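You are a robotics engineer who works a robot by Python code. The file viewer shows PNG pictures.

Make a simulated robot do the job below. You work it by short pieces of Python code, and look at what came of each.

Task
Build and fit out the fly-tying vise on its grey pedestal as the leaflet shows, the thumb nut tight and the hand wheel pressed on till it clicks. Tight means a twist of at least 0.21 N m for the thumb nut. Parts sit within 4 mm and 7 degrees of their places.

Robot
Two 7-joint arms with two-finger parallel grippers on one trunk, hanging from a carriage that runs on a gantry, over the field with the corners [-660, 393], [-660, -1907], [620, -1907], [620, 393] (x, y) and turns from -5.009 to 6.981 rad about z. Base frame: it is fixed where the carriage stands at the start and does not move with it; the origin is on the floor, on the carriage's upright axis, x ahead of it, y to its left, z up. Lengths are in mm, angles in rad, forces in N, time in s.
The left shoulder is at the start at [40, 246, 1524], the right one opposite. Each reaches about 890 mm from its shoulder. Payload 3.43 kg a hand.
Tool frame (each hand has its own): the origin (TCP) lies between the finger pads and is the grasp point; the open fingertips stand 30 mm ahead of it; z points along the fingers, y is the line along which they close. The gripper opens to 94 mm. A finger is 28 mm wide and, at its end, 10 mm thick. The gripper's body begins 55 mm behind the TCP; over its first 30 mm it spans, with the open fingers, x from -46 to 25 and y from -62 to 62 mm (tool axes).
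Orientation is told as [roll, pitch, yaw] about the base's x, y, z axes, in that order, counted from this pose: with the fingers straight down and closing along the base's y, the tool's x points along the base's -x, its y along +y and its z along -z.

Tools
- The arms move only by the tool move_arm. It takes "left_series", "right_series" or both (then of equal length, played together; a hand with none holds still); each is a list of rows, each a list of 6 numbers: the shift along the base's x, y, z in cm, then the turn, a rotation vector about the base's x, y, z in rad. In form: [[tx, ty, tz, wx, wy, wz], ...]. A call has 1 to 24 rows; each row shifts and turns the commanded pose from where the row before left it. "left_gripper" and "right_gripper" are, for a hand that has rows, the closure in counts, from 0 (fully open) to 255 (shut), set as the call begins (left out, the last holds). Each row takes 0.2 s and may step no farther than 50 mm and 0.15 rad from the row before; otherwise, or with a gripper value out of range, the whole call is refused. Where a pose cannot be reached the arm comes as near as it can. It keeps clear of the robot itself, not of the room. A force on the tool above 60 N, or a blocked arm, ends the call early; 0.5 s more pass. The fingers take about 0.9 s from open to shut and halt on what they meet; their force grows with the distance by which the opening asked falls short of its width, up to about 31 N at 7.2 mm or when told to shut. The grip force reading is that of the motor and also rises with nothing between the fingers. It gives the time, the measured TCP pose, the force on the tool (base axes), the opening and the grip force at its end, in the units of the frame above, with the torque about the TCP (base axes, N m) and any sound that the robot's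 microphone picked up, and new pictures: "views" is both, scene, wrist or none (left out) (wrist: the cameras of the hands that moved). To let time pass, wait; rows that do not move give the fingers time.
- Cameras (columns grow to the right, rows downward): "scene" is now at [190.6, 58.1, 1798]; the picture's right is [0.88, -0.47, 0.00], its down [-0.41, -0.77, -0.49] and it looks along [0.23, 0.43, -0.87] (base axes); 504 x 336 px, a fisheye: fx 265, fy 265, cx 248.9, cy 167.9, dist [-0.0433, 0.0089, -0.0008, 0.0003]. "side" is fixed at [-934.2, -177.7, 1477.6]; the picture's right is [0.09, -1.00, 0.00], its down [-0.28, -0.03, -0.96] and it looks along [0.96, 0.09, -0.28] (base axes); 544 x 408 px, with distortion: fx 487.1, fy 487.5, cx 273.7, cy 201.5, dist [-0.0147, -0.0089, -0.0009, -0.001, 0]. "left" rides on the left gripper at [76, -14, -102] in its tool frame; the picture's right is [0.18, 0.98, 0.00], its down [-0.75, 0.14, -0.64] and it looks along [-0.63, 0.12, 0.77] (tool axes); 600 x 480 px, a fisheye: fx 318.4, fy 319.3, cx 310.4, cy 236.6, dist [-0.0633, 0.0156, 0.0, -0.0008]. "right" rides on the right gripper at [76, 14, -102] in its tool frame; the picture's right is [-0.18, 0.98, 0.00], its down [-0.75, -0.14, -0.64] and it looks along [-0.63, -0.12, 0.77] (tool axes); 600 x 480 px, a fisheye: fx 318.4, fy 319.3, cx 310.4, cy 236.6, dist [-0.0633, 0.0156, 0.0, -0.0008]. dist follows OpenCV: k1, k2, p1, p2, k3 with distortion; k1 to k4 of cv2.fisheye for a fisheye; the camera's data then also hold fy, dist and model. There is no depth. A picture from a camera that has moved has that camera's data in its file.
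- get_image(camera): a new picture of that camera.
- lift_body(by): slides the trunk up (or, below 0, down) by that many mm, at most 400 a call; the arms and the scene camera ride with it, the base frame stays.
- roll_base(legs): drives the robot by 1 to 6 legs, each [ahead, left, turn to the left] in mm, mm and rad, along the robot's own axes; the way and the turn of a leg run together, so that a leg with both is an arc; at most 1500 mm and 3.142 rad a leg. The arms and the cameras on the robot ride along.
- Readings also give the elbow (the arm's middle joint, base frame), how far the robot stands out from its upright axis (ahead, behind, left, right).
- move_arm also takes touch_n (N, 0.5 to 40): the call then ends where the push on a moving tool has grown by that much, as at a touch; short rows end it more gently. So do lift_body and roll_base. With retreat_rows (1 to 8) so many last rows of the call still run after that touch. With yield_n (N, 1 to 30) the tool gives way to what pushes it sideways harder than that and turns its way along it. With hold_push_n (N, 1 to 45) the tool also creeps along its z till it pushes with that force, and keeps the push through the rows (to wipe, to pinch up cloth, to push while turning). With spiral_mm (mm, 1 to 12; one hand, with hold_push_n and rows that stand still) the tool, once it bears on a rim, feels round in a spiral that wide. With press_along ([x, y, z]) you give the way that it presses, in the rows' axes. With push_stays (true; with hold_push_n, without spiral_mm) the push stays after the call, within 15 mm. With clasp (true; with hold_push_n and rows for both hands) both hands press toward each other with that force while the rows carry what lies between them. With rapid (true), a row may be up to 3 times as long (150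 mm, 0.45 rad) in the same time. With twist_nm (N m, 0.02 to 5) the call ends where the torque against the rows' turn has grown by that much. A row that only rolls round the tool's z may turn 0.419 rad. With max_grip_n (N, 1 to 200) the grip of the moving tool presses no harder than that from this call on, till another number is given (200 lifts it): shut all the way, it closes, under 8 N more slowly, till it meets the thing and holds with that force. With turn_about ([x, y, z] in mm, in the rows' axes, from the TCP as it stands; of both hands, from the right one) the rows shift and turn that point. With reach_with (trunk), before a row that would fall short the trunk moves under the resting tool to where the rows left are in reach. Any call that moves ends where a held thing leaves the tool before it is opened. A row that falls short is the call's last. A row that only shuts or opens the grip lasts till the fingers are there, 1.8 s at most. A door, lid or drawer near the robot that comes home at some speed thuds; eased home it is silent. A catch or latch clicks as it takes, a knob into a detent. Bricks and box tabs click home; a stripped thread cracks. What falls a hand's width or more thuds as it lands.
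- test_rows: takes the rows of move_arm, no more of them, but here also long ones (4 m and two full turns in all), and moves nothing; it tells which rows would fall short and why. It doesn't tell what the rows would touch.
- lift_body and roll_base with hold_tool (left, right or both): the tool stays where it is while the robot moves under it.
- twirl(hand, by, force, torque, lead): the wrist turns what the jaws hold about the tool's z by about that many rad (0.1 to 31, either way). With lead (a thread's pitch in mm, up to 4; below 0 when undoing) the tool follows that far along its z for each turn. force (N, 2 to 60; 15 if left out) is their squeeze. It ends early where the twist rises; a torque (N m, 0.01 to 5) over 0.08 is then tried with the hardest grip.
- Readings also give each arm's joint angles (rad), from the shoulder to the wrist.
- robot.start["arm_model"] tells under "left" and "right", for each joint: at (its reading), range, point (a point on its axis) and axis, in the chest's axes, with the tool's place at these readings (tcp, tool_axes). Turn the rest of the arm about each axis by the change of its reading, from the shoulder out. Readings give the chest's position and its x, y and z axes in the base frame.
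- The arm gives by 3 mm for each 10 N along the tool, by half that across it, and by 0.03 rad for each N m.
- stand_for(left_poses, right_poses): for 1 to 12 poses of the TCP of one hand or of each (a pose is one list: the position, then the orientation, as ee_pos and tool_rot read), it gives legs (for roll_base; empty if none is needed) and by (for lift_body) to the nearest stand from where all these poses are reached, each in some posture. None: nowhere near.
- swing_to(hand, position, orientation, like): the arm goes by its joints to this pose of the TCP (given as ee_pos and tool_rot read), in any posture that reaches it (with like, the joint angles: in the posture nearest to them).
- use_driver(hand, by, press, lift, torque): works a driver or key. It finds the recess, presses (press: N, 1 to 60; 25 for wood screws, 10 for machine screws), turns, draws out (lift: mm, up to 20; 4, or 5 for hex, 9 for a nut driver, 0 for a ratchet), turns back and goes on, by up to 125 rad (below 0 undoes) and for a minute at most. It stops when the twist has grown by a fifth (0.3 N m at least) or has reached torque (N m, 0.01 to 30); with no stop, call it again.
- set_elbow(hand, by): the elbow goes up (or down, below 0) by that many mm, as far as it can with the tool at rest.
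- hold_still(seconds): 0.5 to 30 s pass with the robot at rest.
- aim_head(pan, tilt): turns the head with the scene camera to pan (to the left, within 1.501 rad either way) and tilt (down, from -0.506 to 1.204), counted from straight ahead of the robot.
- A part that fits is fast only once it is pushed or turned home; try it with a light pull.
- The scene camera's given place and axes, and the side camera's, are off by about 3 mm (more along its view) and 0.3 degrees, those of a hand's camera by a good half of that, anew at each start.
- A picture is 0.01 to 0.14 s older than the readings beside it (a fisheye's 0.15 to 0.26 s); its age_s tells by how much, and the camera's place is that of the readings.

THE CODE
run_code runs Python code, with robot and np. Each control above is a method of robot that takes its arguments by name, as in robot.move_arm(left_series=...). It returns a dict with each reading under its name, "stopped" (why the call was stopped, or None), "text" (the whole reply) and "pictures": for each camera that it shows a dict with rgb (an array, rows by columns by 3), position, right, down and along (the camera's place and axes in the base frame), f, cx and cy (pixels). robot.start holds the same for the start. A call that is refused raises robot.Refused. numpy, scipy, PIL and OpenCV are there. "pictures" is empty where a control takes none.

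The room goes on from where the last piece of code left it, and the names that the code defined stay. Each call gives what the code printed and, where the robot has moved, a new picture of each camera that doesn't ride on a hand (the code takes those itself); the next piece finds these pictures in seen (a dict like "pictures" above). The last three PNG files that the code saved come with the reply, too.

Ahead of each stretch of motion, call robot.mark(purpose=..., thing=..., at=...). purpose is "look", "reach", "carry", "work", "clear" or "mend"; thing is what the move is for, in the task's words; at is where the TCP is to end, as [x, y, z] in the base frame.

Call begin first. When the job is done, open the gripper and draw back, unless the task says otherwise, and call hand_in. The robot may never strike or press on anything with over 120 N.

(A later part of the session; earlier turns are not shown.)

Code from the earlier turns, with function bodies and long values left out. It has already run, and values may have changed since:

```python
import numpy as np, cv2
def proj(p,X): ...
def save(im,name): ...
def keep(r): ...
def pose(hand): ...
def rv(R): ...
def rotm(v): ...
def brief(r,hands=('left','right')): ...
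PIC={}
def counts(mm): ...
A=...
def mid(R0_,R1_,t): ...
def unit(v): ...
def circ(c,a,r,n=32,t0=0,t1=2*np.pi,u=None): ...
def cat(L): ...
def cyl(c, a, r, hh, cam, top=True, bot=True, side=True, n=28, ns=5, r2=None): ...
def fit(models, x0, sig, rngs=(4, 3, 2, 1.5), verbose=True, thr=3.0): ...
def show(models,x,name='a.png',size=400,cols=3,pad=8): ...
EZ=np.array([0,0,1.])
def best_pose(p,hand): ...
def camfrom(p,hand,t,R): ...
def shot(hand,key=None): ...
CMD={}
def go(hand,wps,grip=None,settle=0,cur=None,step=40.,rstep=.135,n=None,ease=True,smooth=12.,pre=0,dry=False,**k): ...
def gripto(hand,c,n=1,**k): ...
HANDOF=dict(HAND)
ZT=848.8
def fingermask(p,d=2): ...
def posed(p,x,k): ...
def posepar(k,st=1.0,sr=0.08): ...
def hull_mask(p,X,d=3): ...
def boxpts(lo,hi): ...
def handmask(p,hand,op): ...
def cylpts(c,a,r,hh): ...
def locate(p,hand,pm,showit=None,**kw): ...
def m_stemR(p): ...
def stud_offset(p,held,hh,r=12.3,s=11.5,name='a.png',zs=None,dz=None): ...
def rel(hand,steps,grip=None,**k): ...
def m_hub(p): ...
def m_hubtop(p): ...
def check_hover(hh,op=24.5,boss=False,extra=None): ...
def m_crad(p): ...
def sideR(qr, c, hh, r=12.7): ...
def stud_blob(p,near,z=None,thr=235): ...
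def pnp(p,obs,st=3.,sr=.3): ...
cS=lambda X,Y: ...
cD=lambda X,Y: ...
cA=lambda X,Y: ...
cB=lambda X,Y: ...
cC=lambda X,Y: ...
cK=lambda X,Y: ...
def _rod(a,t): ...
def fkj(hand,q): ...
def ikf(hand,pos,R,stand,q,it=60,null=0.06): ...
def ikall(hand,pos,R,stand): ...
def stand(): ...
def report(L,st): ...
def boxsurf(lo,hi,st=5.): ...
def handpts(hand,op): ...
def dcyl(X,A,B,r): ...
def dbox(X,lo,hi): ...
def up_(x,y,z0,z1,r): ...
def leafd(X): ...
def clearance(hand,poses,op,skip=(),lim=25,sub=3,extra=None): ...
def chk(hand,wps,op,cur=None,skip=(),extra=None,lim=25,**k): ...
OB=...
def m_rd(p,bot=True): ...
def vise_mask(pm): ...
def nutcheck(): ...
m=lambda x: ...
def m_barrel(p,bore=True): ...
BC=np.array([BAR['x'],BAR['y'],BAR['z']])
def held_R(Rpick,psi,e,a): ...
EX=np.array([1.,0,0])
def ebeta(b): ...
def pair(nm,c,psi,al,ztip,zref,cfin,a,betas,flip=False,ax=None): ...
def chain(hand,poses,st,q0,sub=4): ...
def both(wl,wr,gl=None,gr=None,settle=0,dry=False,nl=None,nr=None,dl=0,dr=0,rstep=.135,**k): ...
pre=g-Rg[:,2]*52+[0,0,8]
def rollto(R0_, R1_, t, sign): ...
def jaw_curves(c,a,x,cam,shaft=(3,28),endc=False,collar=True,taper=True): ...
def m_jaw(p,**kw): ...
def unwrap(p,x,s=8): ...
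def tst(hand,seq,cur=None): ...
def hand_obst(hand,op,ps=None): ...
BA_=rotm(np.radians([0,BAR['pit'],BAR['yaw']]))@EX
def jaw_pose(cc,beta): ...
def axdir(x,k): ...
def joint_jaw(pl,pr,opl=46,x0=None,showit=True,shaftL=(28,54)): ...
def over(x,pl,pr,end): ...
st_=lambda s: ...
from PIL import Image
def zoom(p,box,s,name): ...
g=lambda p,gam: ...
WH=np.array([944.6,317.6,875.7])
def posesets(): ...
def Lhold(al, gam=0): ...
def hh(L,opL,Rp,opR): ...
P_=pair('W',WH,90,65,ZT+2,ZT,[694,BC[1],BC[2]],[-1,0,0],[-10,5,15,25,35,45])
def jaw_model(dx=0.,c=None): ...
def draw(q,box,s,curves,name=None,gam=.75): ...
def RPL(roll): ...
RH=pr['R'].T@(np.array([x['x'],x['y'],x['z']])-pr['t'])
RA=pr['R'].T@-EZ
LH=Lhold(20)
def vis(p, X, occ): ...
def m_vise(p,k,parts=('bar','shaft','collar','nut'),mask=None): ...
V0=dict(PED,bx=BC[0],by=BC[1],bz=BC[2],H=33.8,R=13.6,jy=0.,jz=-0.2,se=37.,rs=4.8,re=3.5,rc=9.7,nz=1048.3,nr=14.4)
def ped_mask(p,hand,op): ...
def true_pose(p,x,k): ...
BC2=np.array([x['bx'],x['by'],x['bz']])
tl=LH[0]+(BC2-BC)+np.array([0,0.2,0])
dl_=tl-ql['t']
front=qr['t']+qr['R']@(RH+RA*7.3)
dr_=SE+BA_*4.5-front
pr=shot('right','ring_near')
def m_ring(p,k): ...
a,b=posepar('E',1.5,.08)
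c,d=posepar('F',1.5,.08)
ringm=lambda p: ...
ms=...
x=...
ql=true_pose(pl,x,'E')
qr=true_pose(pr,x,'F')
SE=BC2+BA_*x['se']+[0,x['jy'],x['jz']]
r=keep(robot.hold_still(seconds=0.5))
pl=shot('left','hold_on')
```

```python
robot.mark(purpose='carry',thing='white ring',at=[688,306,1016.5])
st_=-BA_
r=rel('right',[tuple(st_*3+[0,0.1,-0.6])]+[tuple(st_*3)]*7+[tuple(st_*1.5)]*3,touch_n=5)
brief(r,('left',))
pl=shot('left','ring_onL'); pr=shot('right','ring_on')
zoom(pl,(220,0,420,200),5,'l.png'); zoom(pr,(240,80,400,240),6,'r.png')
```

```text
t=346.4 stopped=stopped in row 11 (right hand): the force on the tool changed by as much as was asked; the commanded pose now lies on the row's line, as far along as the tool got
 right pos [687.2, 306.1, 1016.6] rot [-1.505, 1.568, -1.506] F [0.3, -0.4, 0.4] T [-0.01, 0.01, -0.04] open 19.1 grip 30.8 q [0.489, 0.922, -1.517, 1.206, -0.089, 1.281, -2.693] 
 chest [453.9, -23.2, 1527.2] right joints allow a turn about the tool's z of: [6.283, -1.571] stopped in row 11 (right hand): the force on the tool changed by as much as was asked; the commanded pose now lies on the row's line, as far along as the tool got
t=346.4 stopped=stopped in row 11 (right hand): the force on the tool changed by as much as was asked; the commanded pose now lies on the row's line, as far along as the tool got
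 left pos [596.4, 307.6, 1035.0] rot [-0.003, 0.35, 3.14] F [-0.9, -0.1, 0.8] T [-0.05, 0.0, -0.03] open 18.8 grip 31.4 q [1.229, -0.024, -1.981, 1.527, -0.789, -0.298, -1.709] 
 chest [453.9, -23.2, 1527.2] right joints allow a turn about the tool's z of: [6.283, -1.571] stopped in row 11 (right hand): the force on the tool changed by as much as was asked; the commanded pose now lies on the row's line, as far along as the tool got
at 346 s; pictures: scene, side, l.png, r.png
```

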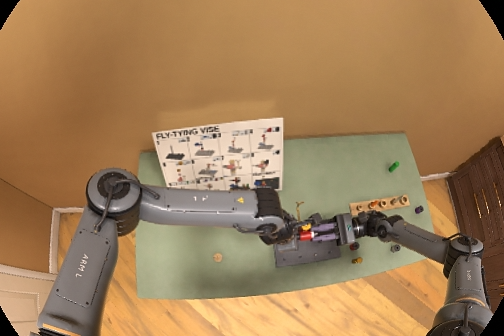

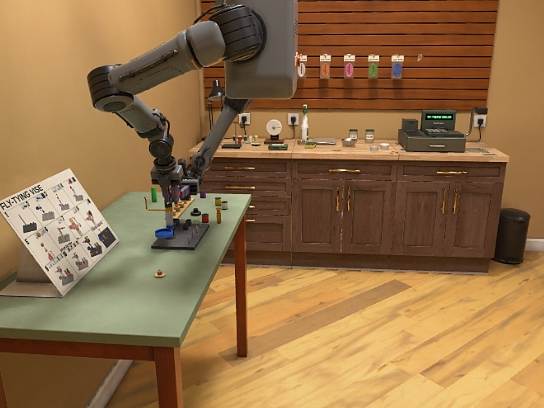

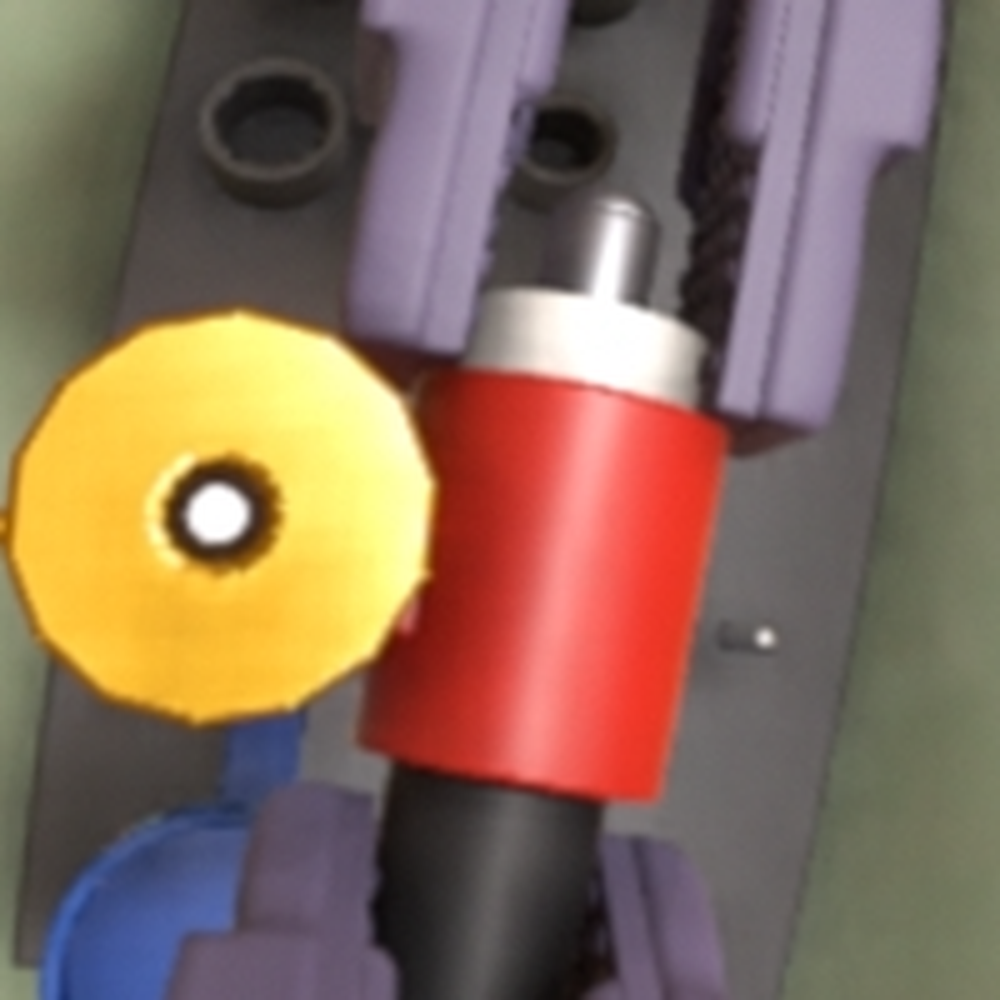

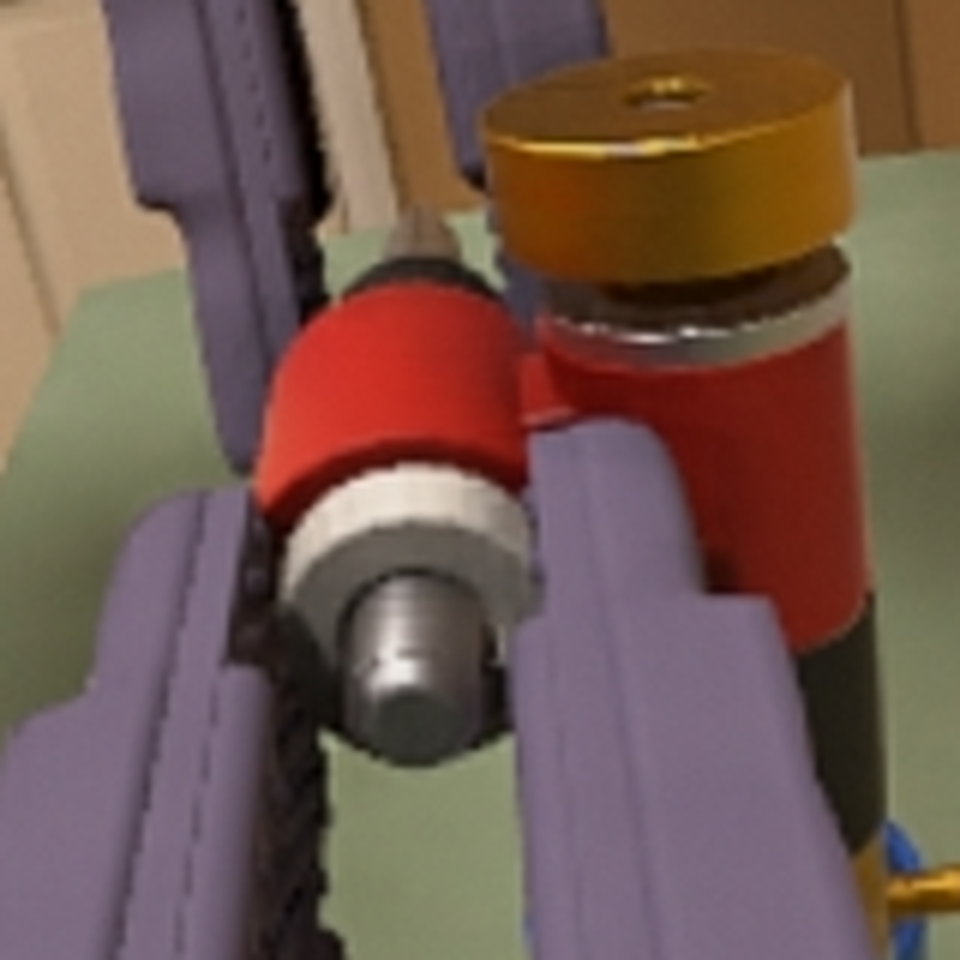

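```python
OB['ringon']=lambda X:dcyl(X,BC2+BA_*16.9,BC2+BA_*25,11)
OB['lefthand']=hand_obst('left',19)
ims=[]
for k in PIC:
    p=PIC[k]
    if k in HANDOF or k.startswith('scene'):
        d=WH-p['position']; 
        if d@p['along']<=0: continue
        uv=proj(p,WH[None])[0]
        if 15<uv[0]<585 and 15<uv[1]<260 and k in HANDOF and np.linalg.norm(d)<420:
            hw=int(32*318/np.linalg.norm(d))+3; im=Image.fromarray(p['rgb']).crop((int(uv[0])-hw,int(uv[1])-hw,int(uv[0])+hw,int(uv[1])+hw)).resize((300,300),Image.BICUBIC)
            im=(255*(np.array(im)/255.)**.6).astype(np.uint8); cv2.putText(im,'%s %d'%(k,np.linalg.norm(d)),(3,15),0,.5,(255,255,0),1); ims.append(im)
while len(ims)%4: ims.append(ims[0]*0)
save(np.vstack([np.hstack(ims[i:i+4]) for i in range(0,len(ims),4)]),'a.png')
t0_,R0r=CMD['right']
P_=pair('W',WH,90,65,ZT+2,ZT,[694,BC[1],BC[2]],[-1,0,0],[5]); tW,RW=P_[0][2:]; tF,RF=P_[1][2:]
pre=tW+[0,-25,45]
A=[(t0_+[45,0,0],R0r),([850,290,1020],mid(R0r,RW,.5)),(pre,RW),(tW,RW)]
print('short way',tst('right',A))
for sg in (1,-1):
    B=[(t0_+[45,0,0],R0r)]+[(t0_+[45,0,0]+(np.array([930,280,1020])-t0_-[45,0,0])*t+[0,0,50*np.sin(np.pi*t)],rollto(R0r,RW,t,sg)) for t in (.2,.4,.6,.8,1)]+[(pre,RW),(tW,RW)]
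    print(sg,np.linalg.norm(rv(rollto(R0r,RW,.2,sg)@R0r.T))*5,tst('right',B))
```

```text
Traceback (most recent call last):
  File "code124", line 14, in <module>
    save(np.vstack([np.hstack(ims[i:i+4]) for i in range(0,len(ims),4)]),'a.png')
         ~~~~~~~~~^^^^^^^^^^^^^^^^^^^^^^^^^^^^^^^^^^^^^^^^^^^^^^^^^^^^^^
ValueError: need at least one array to concatenate
at 346 s; pictures: none, as the robot has not moved
```

```python
ims=[]
for k in PIC:
    p=PIC[k]
    if k in HANDOF:
        d=WH-p['position']
        if d@p['along']<=0: continue
        uv=proj(p,WH[None])[0]
        if 15<uv[0]<585 and 15<uv[1]<290 and np.linalg.norm(d)<620:
            hw=int(32*318/np.linalg.norm(d))+3; im=Image.fromarray(p['rgb']).crop((int(uv[0])-hw,int(uv[1])-hw,int(uv[0])+hw,int(uv[1])+hw)).resize((250,250),Image.BICUBIC)
            im=(255*(np.array(im)/255.)**.6).astype(np.uint8); cv2.putText(im,'%s %d'%(k,np.linalg.norm(d)),(3,15),0,.5,(255,255,0),1); ims.append(im)
while len(ims)%5: ims.append(ims[0]*0)
if ims: save(np.vstack([np.hstack(ims[i:i+5]) for i in range(0,len(ims),5)]),'a.png')
t0_,R0r=CMD['right']
P_=pair('W',WH,90,65,ZT+2,ZT,[694,BC[1],BC[2]],[-1,0,0],[5]); tW,RW=P_[0][2:]; tF,RF=P_[1][2:]
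pre=tW+[0,-25,45]
A=[(t0_+[45,0,0],R0r),([850,290,1020],mid(R0r,RW,.5)),(pre,RW),(tW,RW)]
print('short way',tst('right',A))
for sg in (1,-1):
    B=[(t0_+[45,0,0],R0r)]+[(t0_+[45,0,0]+(np.array([930,280,1020])-t0_-[45,0,0])*t+[0,0,50*np.sin(np.pi*t)],rollto(R0r,RW,t,sg)) for t in (.2,.4,.6,.8,1)]+[(pre,RW),(tW,RW)]
    print(sg,np.linalg.norm(rv(rollto(R0r,RW,.2,sg)@R0r.T))*5,tst('right',B))
```

```text
short way every row is in reach
1 1.628036699633396 every row is in reach
-1 6.033031175335556 right hand would fall short: row 3, 4, 5 (row 3: joint 3, 7 at its end (1 is at the shoulder); short by 40.0 mm and 1.117 rad; another posture of the arm reaches the last pose; with reach_with the robot looks for a place from whic
at 346 s; pictures: scene, side, a.png
```

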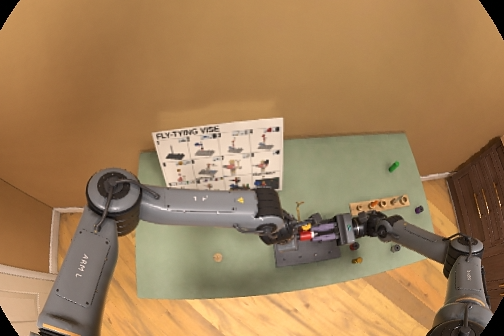

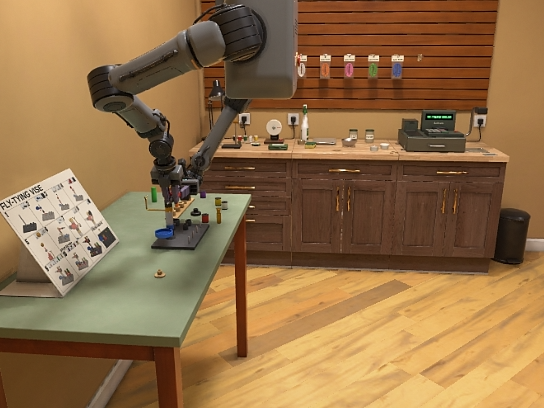

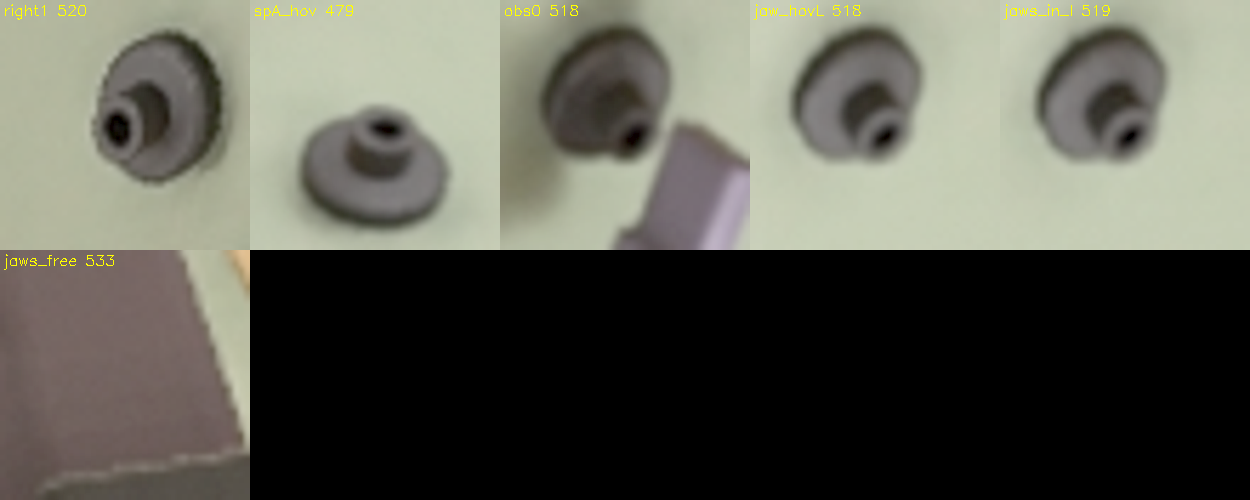

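```python
for be in (5,20,40):
  P_=pair('W',WH,90,65,ZT+2,ZT,[694,BC[1],BC[2]],[-1,0,0],[be]); tF,RF=P_[1][2:]
  for sg in (1,-1):
    s0=tW+[0,-10,130]; s1=tF+[50,-10,0]
    B=A+[(s0,RW)]+[(s0+(s1-s0)*t+[0,0,20*np.sin(np.pi*t)],rollto(RW,RF,t,sg)) for t in (.2,.4,.6,.8,1)]+[(tF+[20,0,0],RF),(tF,RF)]
    print(be,sg,round(np.linalg.norm(rv(rollto(RW,RF,.2,sg)@RW.T))*5,2),tst('right',B))
```

```text
5 1 4.82 every row is in reach
5 -1 1.59 right hand would fall short: row 8, 9, 10, 11, 12 (row 8: joint 7 at its end (1 is at the shoulder); short by 34.0 mm and 0.244 rad; another posture of the arm reaches the last pose; with reach_with the robot looks for a place fro
20 1 4.75 every row is in reach
20 -1 1.61 right hand would fall short: row 8, 9, 10, 11, 12 (row 8: joint 7 at its end (1 is at the shoulder); short by 35.0 mm and 0.244 rad; another posture of the arm reaches the last pose; with reach_with the robot looks for a place fro
40 1 4.68 every row is in reach
40 -1 1.7 right hand would fall short: row 8, 9, 10, 11, 12 (row 8: joint 7 at its end (1 is at the shoulder); short by 35.0 mm and 0.262 rad; another posture of the arm reaches the last pose; with reach_with the robot looks for a place fro
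at 346 s; pictures: scene, side
```

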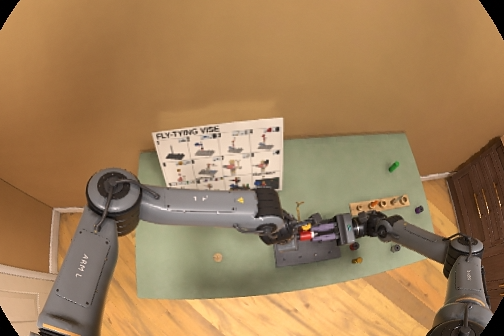

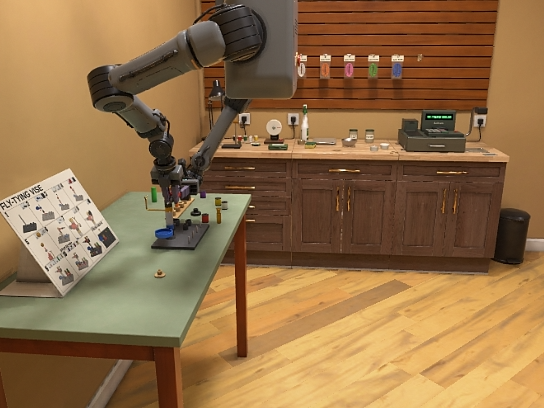

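```python
pre=tW+[0,-22,32]
wr=[(t0_+[45,0,0],R0r,25),(np.array([850,285,1010.]),mid(R0r,RW,.55)),(tW+[0,-40,65],RW),(pre,RW,25)]
chk('right',wr,60,lim=30)
go('right',wr,dry=True,pre=3,settle=2);
```

```text
clearance {'stack': (4.4, 'finger', 0.0), 'stem': (14.8, 'finger', 0.0), 'head': (4.4, 'finger', 0.0), 'tnut': (2.9, 'finger', 0.0), 'jaws': (25.1, 'finger', 0.3), 'ringon': (18.7, 'finger', 0.0), 'wheel': (25.7, 'finger', 17.0)}
right 22 rows: every row is in reach
at 346 s; pictures: scene, side
```

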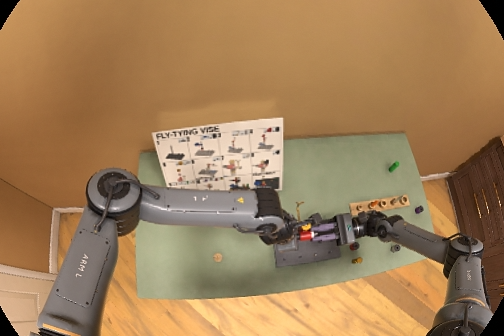

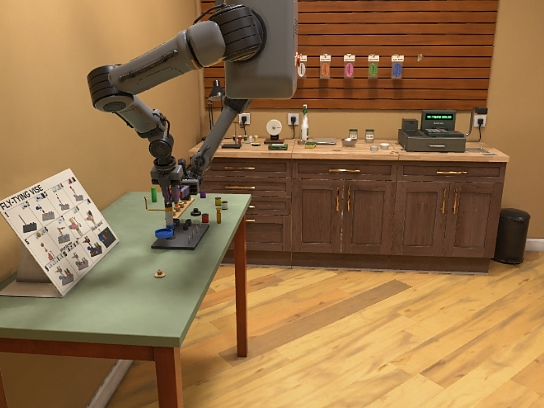

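```python
robot.mark(purpose='clear',thing='white ring',at=[float(a) for a in (t0_+[40,0,0]).round(1)])
r=go('right',[(t0_+[40,0,0],R0r,20)],grip=counts(32),pre=3)
robot.mark(purpose='reach',thing='hand wheel',at=[float(a) for a in tW.round(1)])
r=go('right',wr[1:],grip=counts(62),settle=2)
pr=shot('right','wheel_pre'); pl=shot('left','ring_left')
Image.fromarray(g(pr,.7)['rgb']).resize((1200,960),Image.LANCZOS).save('r.png'); zoom(pl,(220,0,420,200),4,'l.png')
```

```text
t=348.3 stopped=None
 right pos [726.3, 307.1, 1017.3] rot [-0.899, 1.572, -0.903] F [-0.1, 0.1, 0.5] T [-0.03, 0.03, -0.04] open 32.6 grip 0.0 q [0.497, 0.948, -1.531, 1.138, -0.08, 1.374, -2.69] 
 chest [453.9, -23.1, 1527.2] right joints allow a turn about the tool's z of: [6.283, -1.745]
 read-cmd [-0.9  1.   0.7] [ 0.21  0.05 -0.17]
t=351.8 stopped=None
 right pos [944.3, 275.9, 909.2] rot [-0.013, 1.132, -1.579] F [0.0, 0.9, 0.5] T [-0.04, 0.02, 0.01] open 61.5 grip 0.1 q [-0.469, 0.805, -0.569, 1.23, 0.623, 0.302, -2.135] 
 chest [453.9, -23.2, 1527.2] right joints allow a turn about the tool's z of: [6.283, -1.047]
 read-cmd [-0.3  -0.43  1.03] [-0.14  0.32  0.2 ]
at 352 s; pictures: scene, side, r.png, l.png
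```

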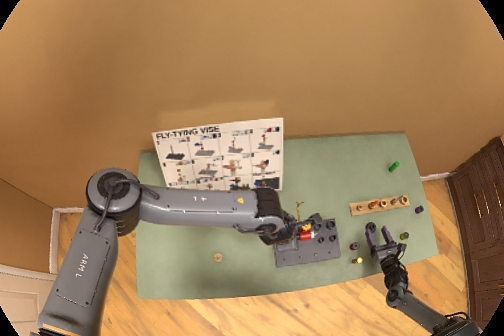

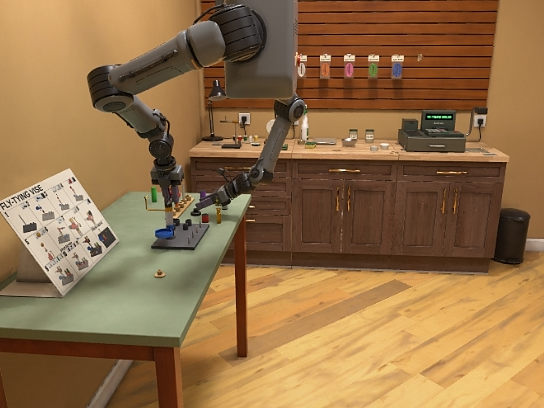

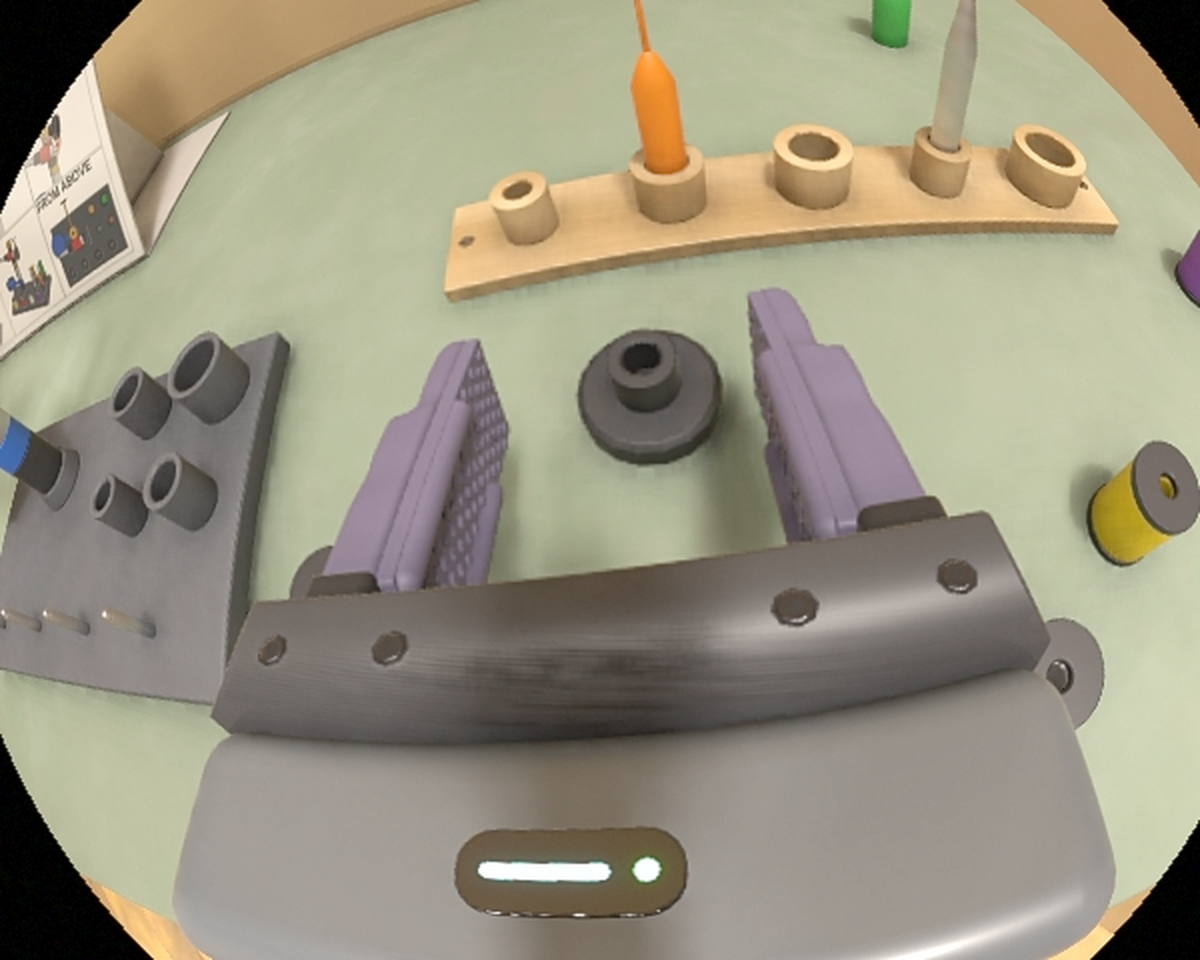

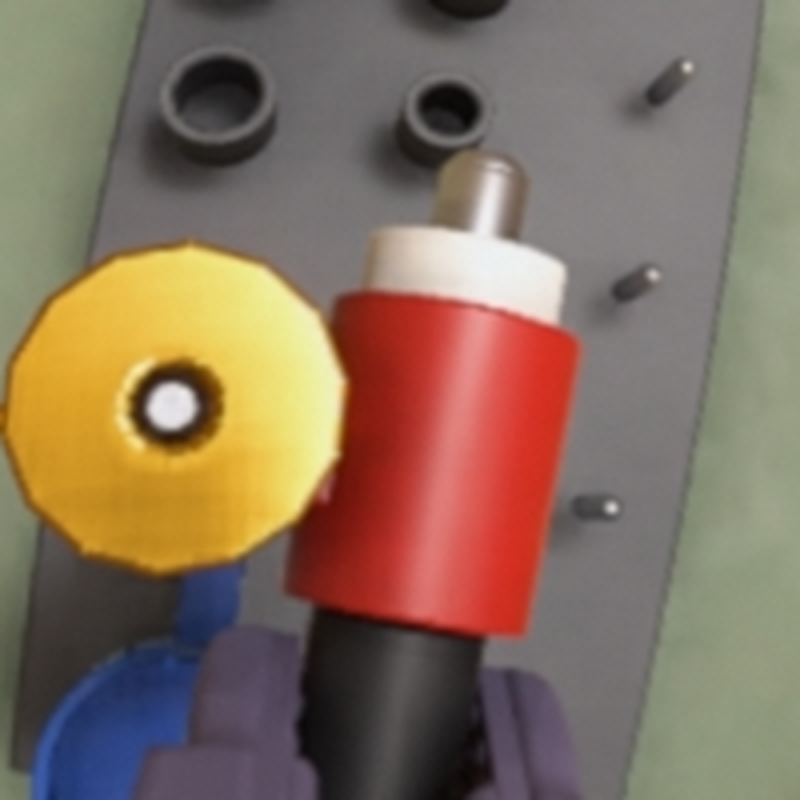

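```python
zoom(g(pr,.5),(280,155,370,240),11,'b.png')
def m_wheel(p,k=None):
    def f(x):
        q=posed(p,x,k) if k else p; cam=p['position']
        a=unit(x['A']+x['E1']*x['t1']/57.3+x['E2']*x['t2']/57.3); c=np.array([x['wx'],x['wy'],x['wz']])   # c: centre of hub's face, a: the way the hub points
        L=[cyl(c,a,x['rh'],x['hh'],cam,n=28,ns=4),circ(c,a,x['wi'],16)]
        d=cam-c; u=unit(d-a*(a@d)); cd=c-a*x['hh']
        L+=[circ(cd,a,x['r1'],16,-1.3,1.3,u=u),circ(cd-a*x['ch'],a,x['r2'],16,-1.3,1.3,u=u),circ(cd-a*x['d2'],a,x['r2'],16,-1.3,1.3,u=u)]
        return (q,*cat(L))
    return f
W0=dict(A=EZ,E1=EX,E2=np.array([0,1.,0]),t1=0.,t2=0.,wx=944.6,wy=317.6,wz=875.7,rh=9.5,hh=15.,wi=5.6,r1=18.5,ch=2.,r2=21.,d2=9.)
draw(g(pr,.7),(280,155,370,240),11,[(m_wheel(pr)(W0)[1],(0,255,255))],'a.png');
```

```text
at 352 s; pictures: b.png, a.png
```

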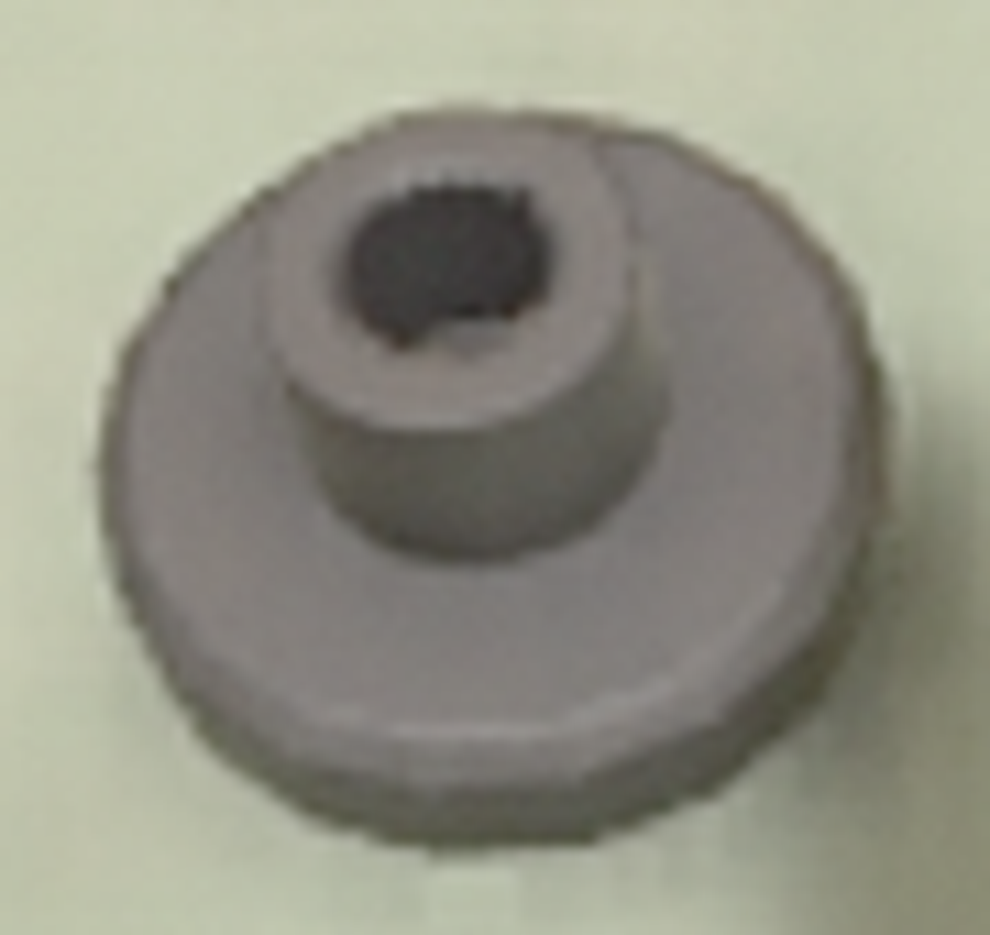

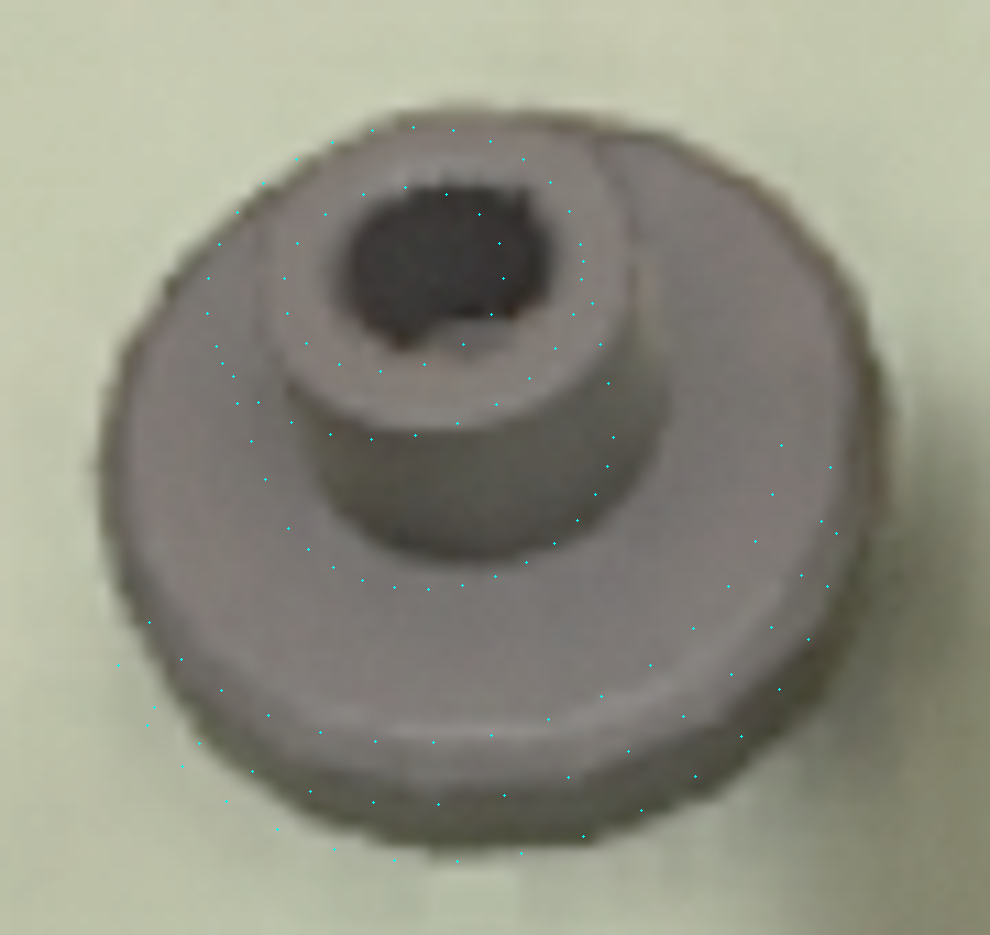

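```python
qr=locate(pr,'right',ped_mask(pr,'right',62),boss=True,stem=None)
WPRE=qr
def m_wheel(p,k=None,far=True,hole=True):
    def f(x):
        q=posed(p,x,k) if k else p; cam=p['position']
        a=unit(x['A']+x['E1']*x['t1']/57.3+x['E2']*x['t2']/57.3); c=np.array([x['wx'],x['wy'],x['wz']])
        L=[cyl(c,a,x['rh'],x['hh'],cam,n=28,ns=4)]
        if hole: L.append(circ(c,a,x['wi'],16))
        d=cam-c; u=unit(d-a*(a@d)); cd=c-a*x['hh']
        L+=[circ(cd,a,x['r1'],14,-1.0,1.0,u=u),circ(cd-a*x['ch'],a,x['r2'],14,-1.1,1.1,u=u),circ(cd-a*x['d2'],a,x['r2'],16,-1.2,1.2,u=u)]
        if far: L+=[circ(cd-a*x['ch'],a,x['r2'],8,1.7,2.4,u=u),circ(cd-a*x['ch'],a,x['r2'],8,-2.4,-1.7,u=u)]
        return (q,*cat(L))
    return f
W0.update(wx=946.8,wy=318.6,hh=14.5)
ms=[m_wheel(qr)]
x=fit(ms,W0,dict(wx=2,wy=2,rh=.7,hh=1.5,wi=.5,r1=1,ch=.7,r2=1,d2=1.5),rngs=(3,2,1.5,1.2),thr=1.5); show(ms,x,'a.png',size=800); W0=dict(x)
print(qr['t'],CMD['right'][0])
for k in ('right1','jaw_hovL'):
    p=PIC[k]; q=camfrom(p,HANDOF[k],*best_pose(p,HANDOF[k])); y=fit([m_wheel(q)],W0,dict(wx=3,wy=3),rngs=(3,2,1.5),thr=1.5)
```

```text
Ex=0.51(0.22) Ey=-0.25(0.26) Ez=-2.90(0.26) Ea=0.01(0.06) Eb=0.02(0.05) Ec=-0.05(0.05) | n=232 med=0.29
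wx=947.45(0.08) wy=319.86(0.14) rh=9.03(0.11) hh=16.35(0.58) wi=5.72(0.16) r1=18.50(1.00) ch=2.56(0.55) r2=20.74(0.09) d2=7.89(0.62) | n=87 med=0.39
[944.77 275.78 905.37] [944.6  276.33 908.17]
wx=947.27(0.18) wy=317.49(0.15) | n=126 med=0.52
wx=947.19(0.20) wy=317.22(0.17) | n=123 med=0.76
at 352 s; pictures: a.png
```

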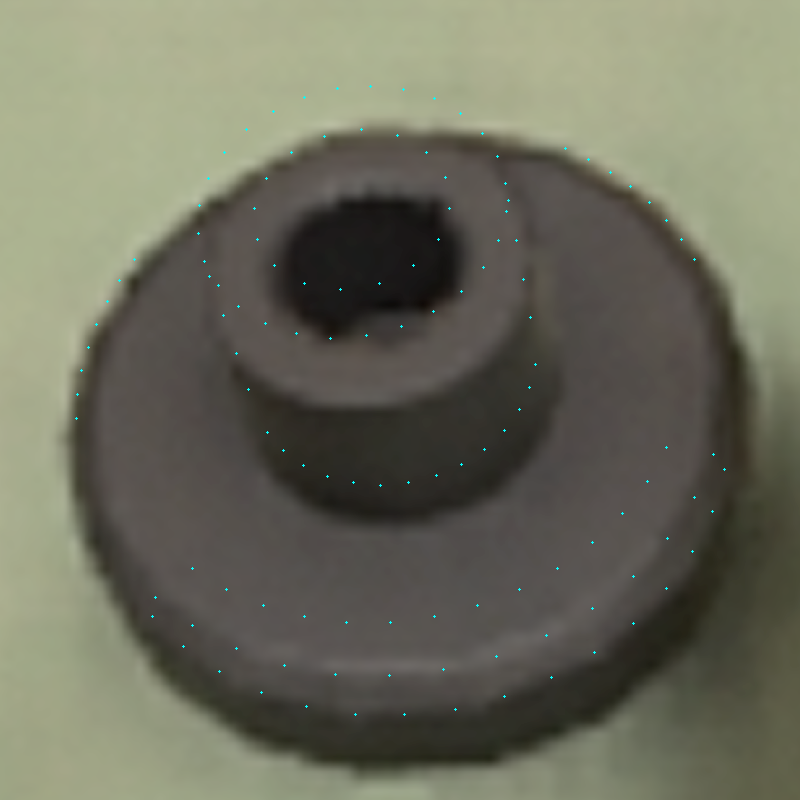

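```python
W0.update(wx=947.9,wy=315.9,hh=14.5,rh=9.5,wi=5.5,r1=18.6,ch=2.,r2=21.,d2=9.)
x=fit(ms,W0,dict(wx=2,wy=2,rh=.7,hh=1.5,wi=.5,r1=1,ch=.7,r2=1,d2=1.5),rngs=(2.5,2,1.5,1.2),thr=1.2); show(ms,x,'a.png',size=800); W0=dict(x)
print('lowest rim edge z',x['wz']-x['hh']-x['d2'])
```

```text
wx=948.03(0.05) wy=315.78(0.08) rh=9.65(0.07) hh=13.54(0.22) wi=5.34(0.09) r1=19.53(0.16) ch=1.75(0.23) r2=21.11(0.06) d2=10.05(0.32) | n=123 med=0.22
lowest rim edge z 852.1091223245282
at 352 s; pictures: a.png
```

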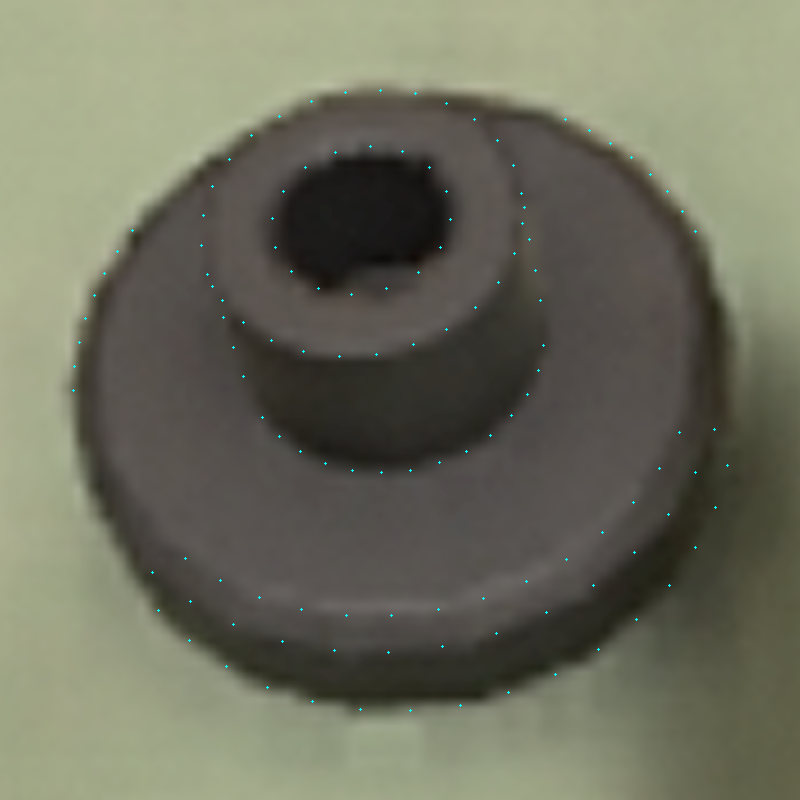

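```python
tg=np.array([948.1,299.7,875.2]); d=tg-qr['t']; print(d)
r=go('right',[(CMD['right'][0]+d+[0,-6,16],RW,16),(CMD['right'][0]+d+[0,0,5],RW,10)])
r=rel('right',[(0,0,-2.5),(0,0,-2),(0,0,-1.5),(0,0,-1.5),(0,0,-1.5),(0,0,1.2)],touch_n=3,retreat_rows=1)
pr=shot('right','wheel_at'); zoom(g(pr,.6),(220,120,420,280),5,'a.png'); print(pr['t'])
```

```text
[  3.33  23.92 -30.17]
t=352.9 stopped=None
 right pos [947.5, 301.5, 883.5] rot [-0.012, 1.133, -1.575] F [0.4, 0.3, 0.6] T [0.0, 0.0, 0.02] open 61.5 grip 0.0 q [-0.34, 0.73, -0.592, 1.065, 0.565, 0.363, -2.142] 
 chest [453.9, -23.2, 1527.2] right joints allow a turn about the tool's z of: [6.283, -1.396]
 read-cmd [-0.43  1.26  0.5 ] [-0.08  0.29  0.38]
t=354.6 stopped=stopped in row 6 (right hand): the force on the tool changed by as much as was asked; the commanded pose now lies on the row's line, as far along as the tool got
 right pos [947.6, 299.4, 875.1] rot [-0.01, 1.133, -1.575] F [0.9, -0.5, 0.5] T [0.03, 0.0, 0.05] open 61.4 grip 0.0 q [-0.323, 0.709, -0.595, 1.025, 0.564, 0.384, -2.142] 
 chest [453.9, -23.2, 1527.1] right joints allow a turn about the tool's z of: [6.283, -1.571] stopped in row 6 (right hand): the force on the tool changed by as much as was asked; the commanded pose now lies on the row's line, as far along as the tool got
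[947.73 299.26 874.77]
at 355 s; pictures: scene, side, a.png
```

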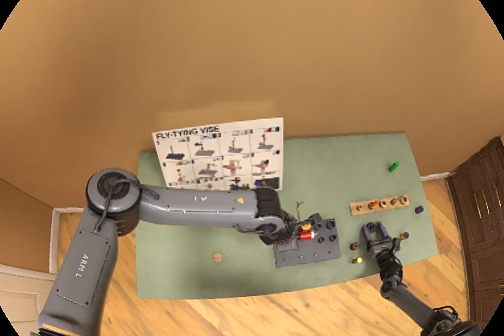

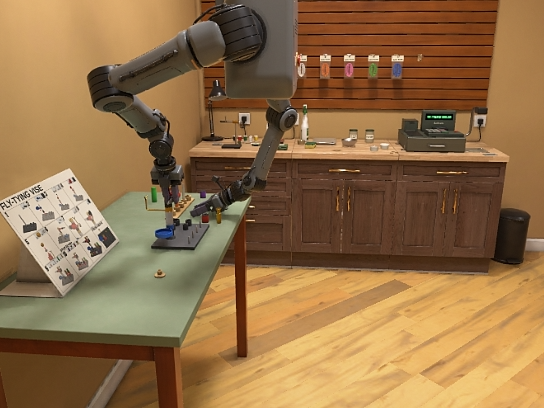

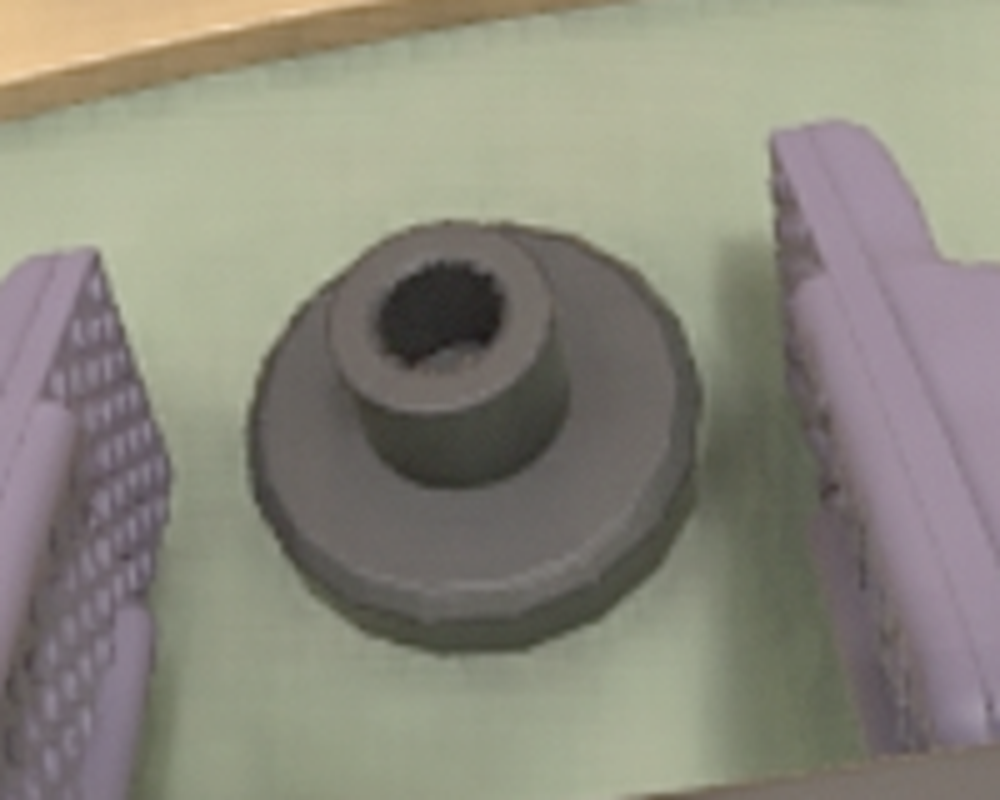

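```python
zc=pr['t'][2]-25.4-1.2   # table height in this picture's frame, from the touch
W1=dict(W0,wz=zc+25.4,wx=948.,wy=316.5,rh=9.7,r1=19.6,r2=21.25)
ms=[m_wheel(pr)]
x=fit(ms,W1,dict(wx=2,wy=2,wz=1,rh=.1,hh=.3,wi=.2,r1=.2,ch=.3,r2=.1,d2=.5),rngs=(3,2,1.5,1.2),thr=1.2); show(ms,x,'a.png',size=600)
cor=pr['t']+pr['R']@np.array([-14,0,30.]); print('corner',cor,'axis-corner',np.array([x['wx'],x['wy']])-cor[:2])
if abs(x['wy']-cor[1]+4)<2.5 and abs(x['wx']-cor[0])<2.5:
    r=gripto('right',255); r=keep(robot.hold_still(seconds=0.5)); brief(r,('right',)); CMD['right']=pose('right')
    pr=shot('right','wheel_in'); zoom(g(pr,.6),(220,120,420,280),5,'b.png')
```

```text
wx=947.96(0.07) wy=316.45(0.30) wz=875.70(0.43) rh=9.76(0.05) hh=13.74(0.16) wi=5.54(0.09) r1=19.61(0.11) ch=1.65(0.17) r2=21.29(0.08) d2=10.49(0.25) | n=125 med=0.30
corner [947.53 320.48 849.36] axis-corner [ 0.43 -4.03]
t=355.8 stopped=None
 right pos [947.9, 299.6, 875.1] rot [-0.006, 1.135, -1.575] F [-0.1, 0.9, -0.4] T [0.01, 0.01, 0.01] open 42.5 grip 30.9 q [-0.321, 0.707, -0.595, 1.023, 0.565, 0.384, -2.143] 
 chest [453.9, -23.2, 1527.2] right joints allow a turn about the tool's z of: [6.283, -1.571]
t=356.3 stopped=None
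 right pos [947.9, 299.6, 875.1] rot [-0.006, 1.135, -1.575] F [-1.1, -0.2, 0.0] T [-0.01, 0.01, -0.04] open 42.5 grip 30.7 q [-0.321, 0.707, -0.595, 1.023, 0.565, 0.384, -2.143] 
 chest [453.9, -23.2, 1527.2]
at 356 s; pictures: scene, side, a.png, b.png
```

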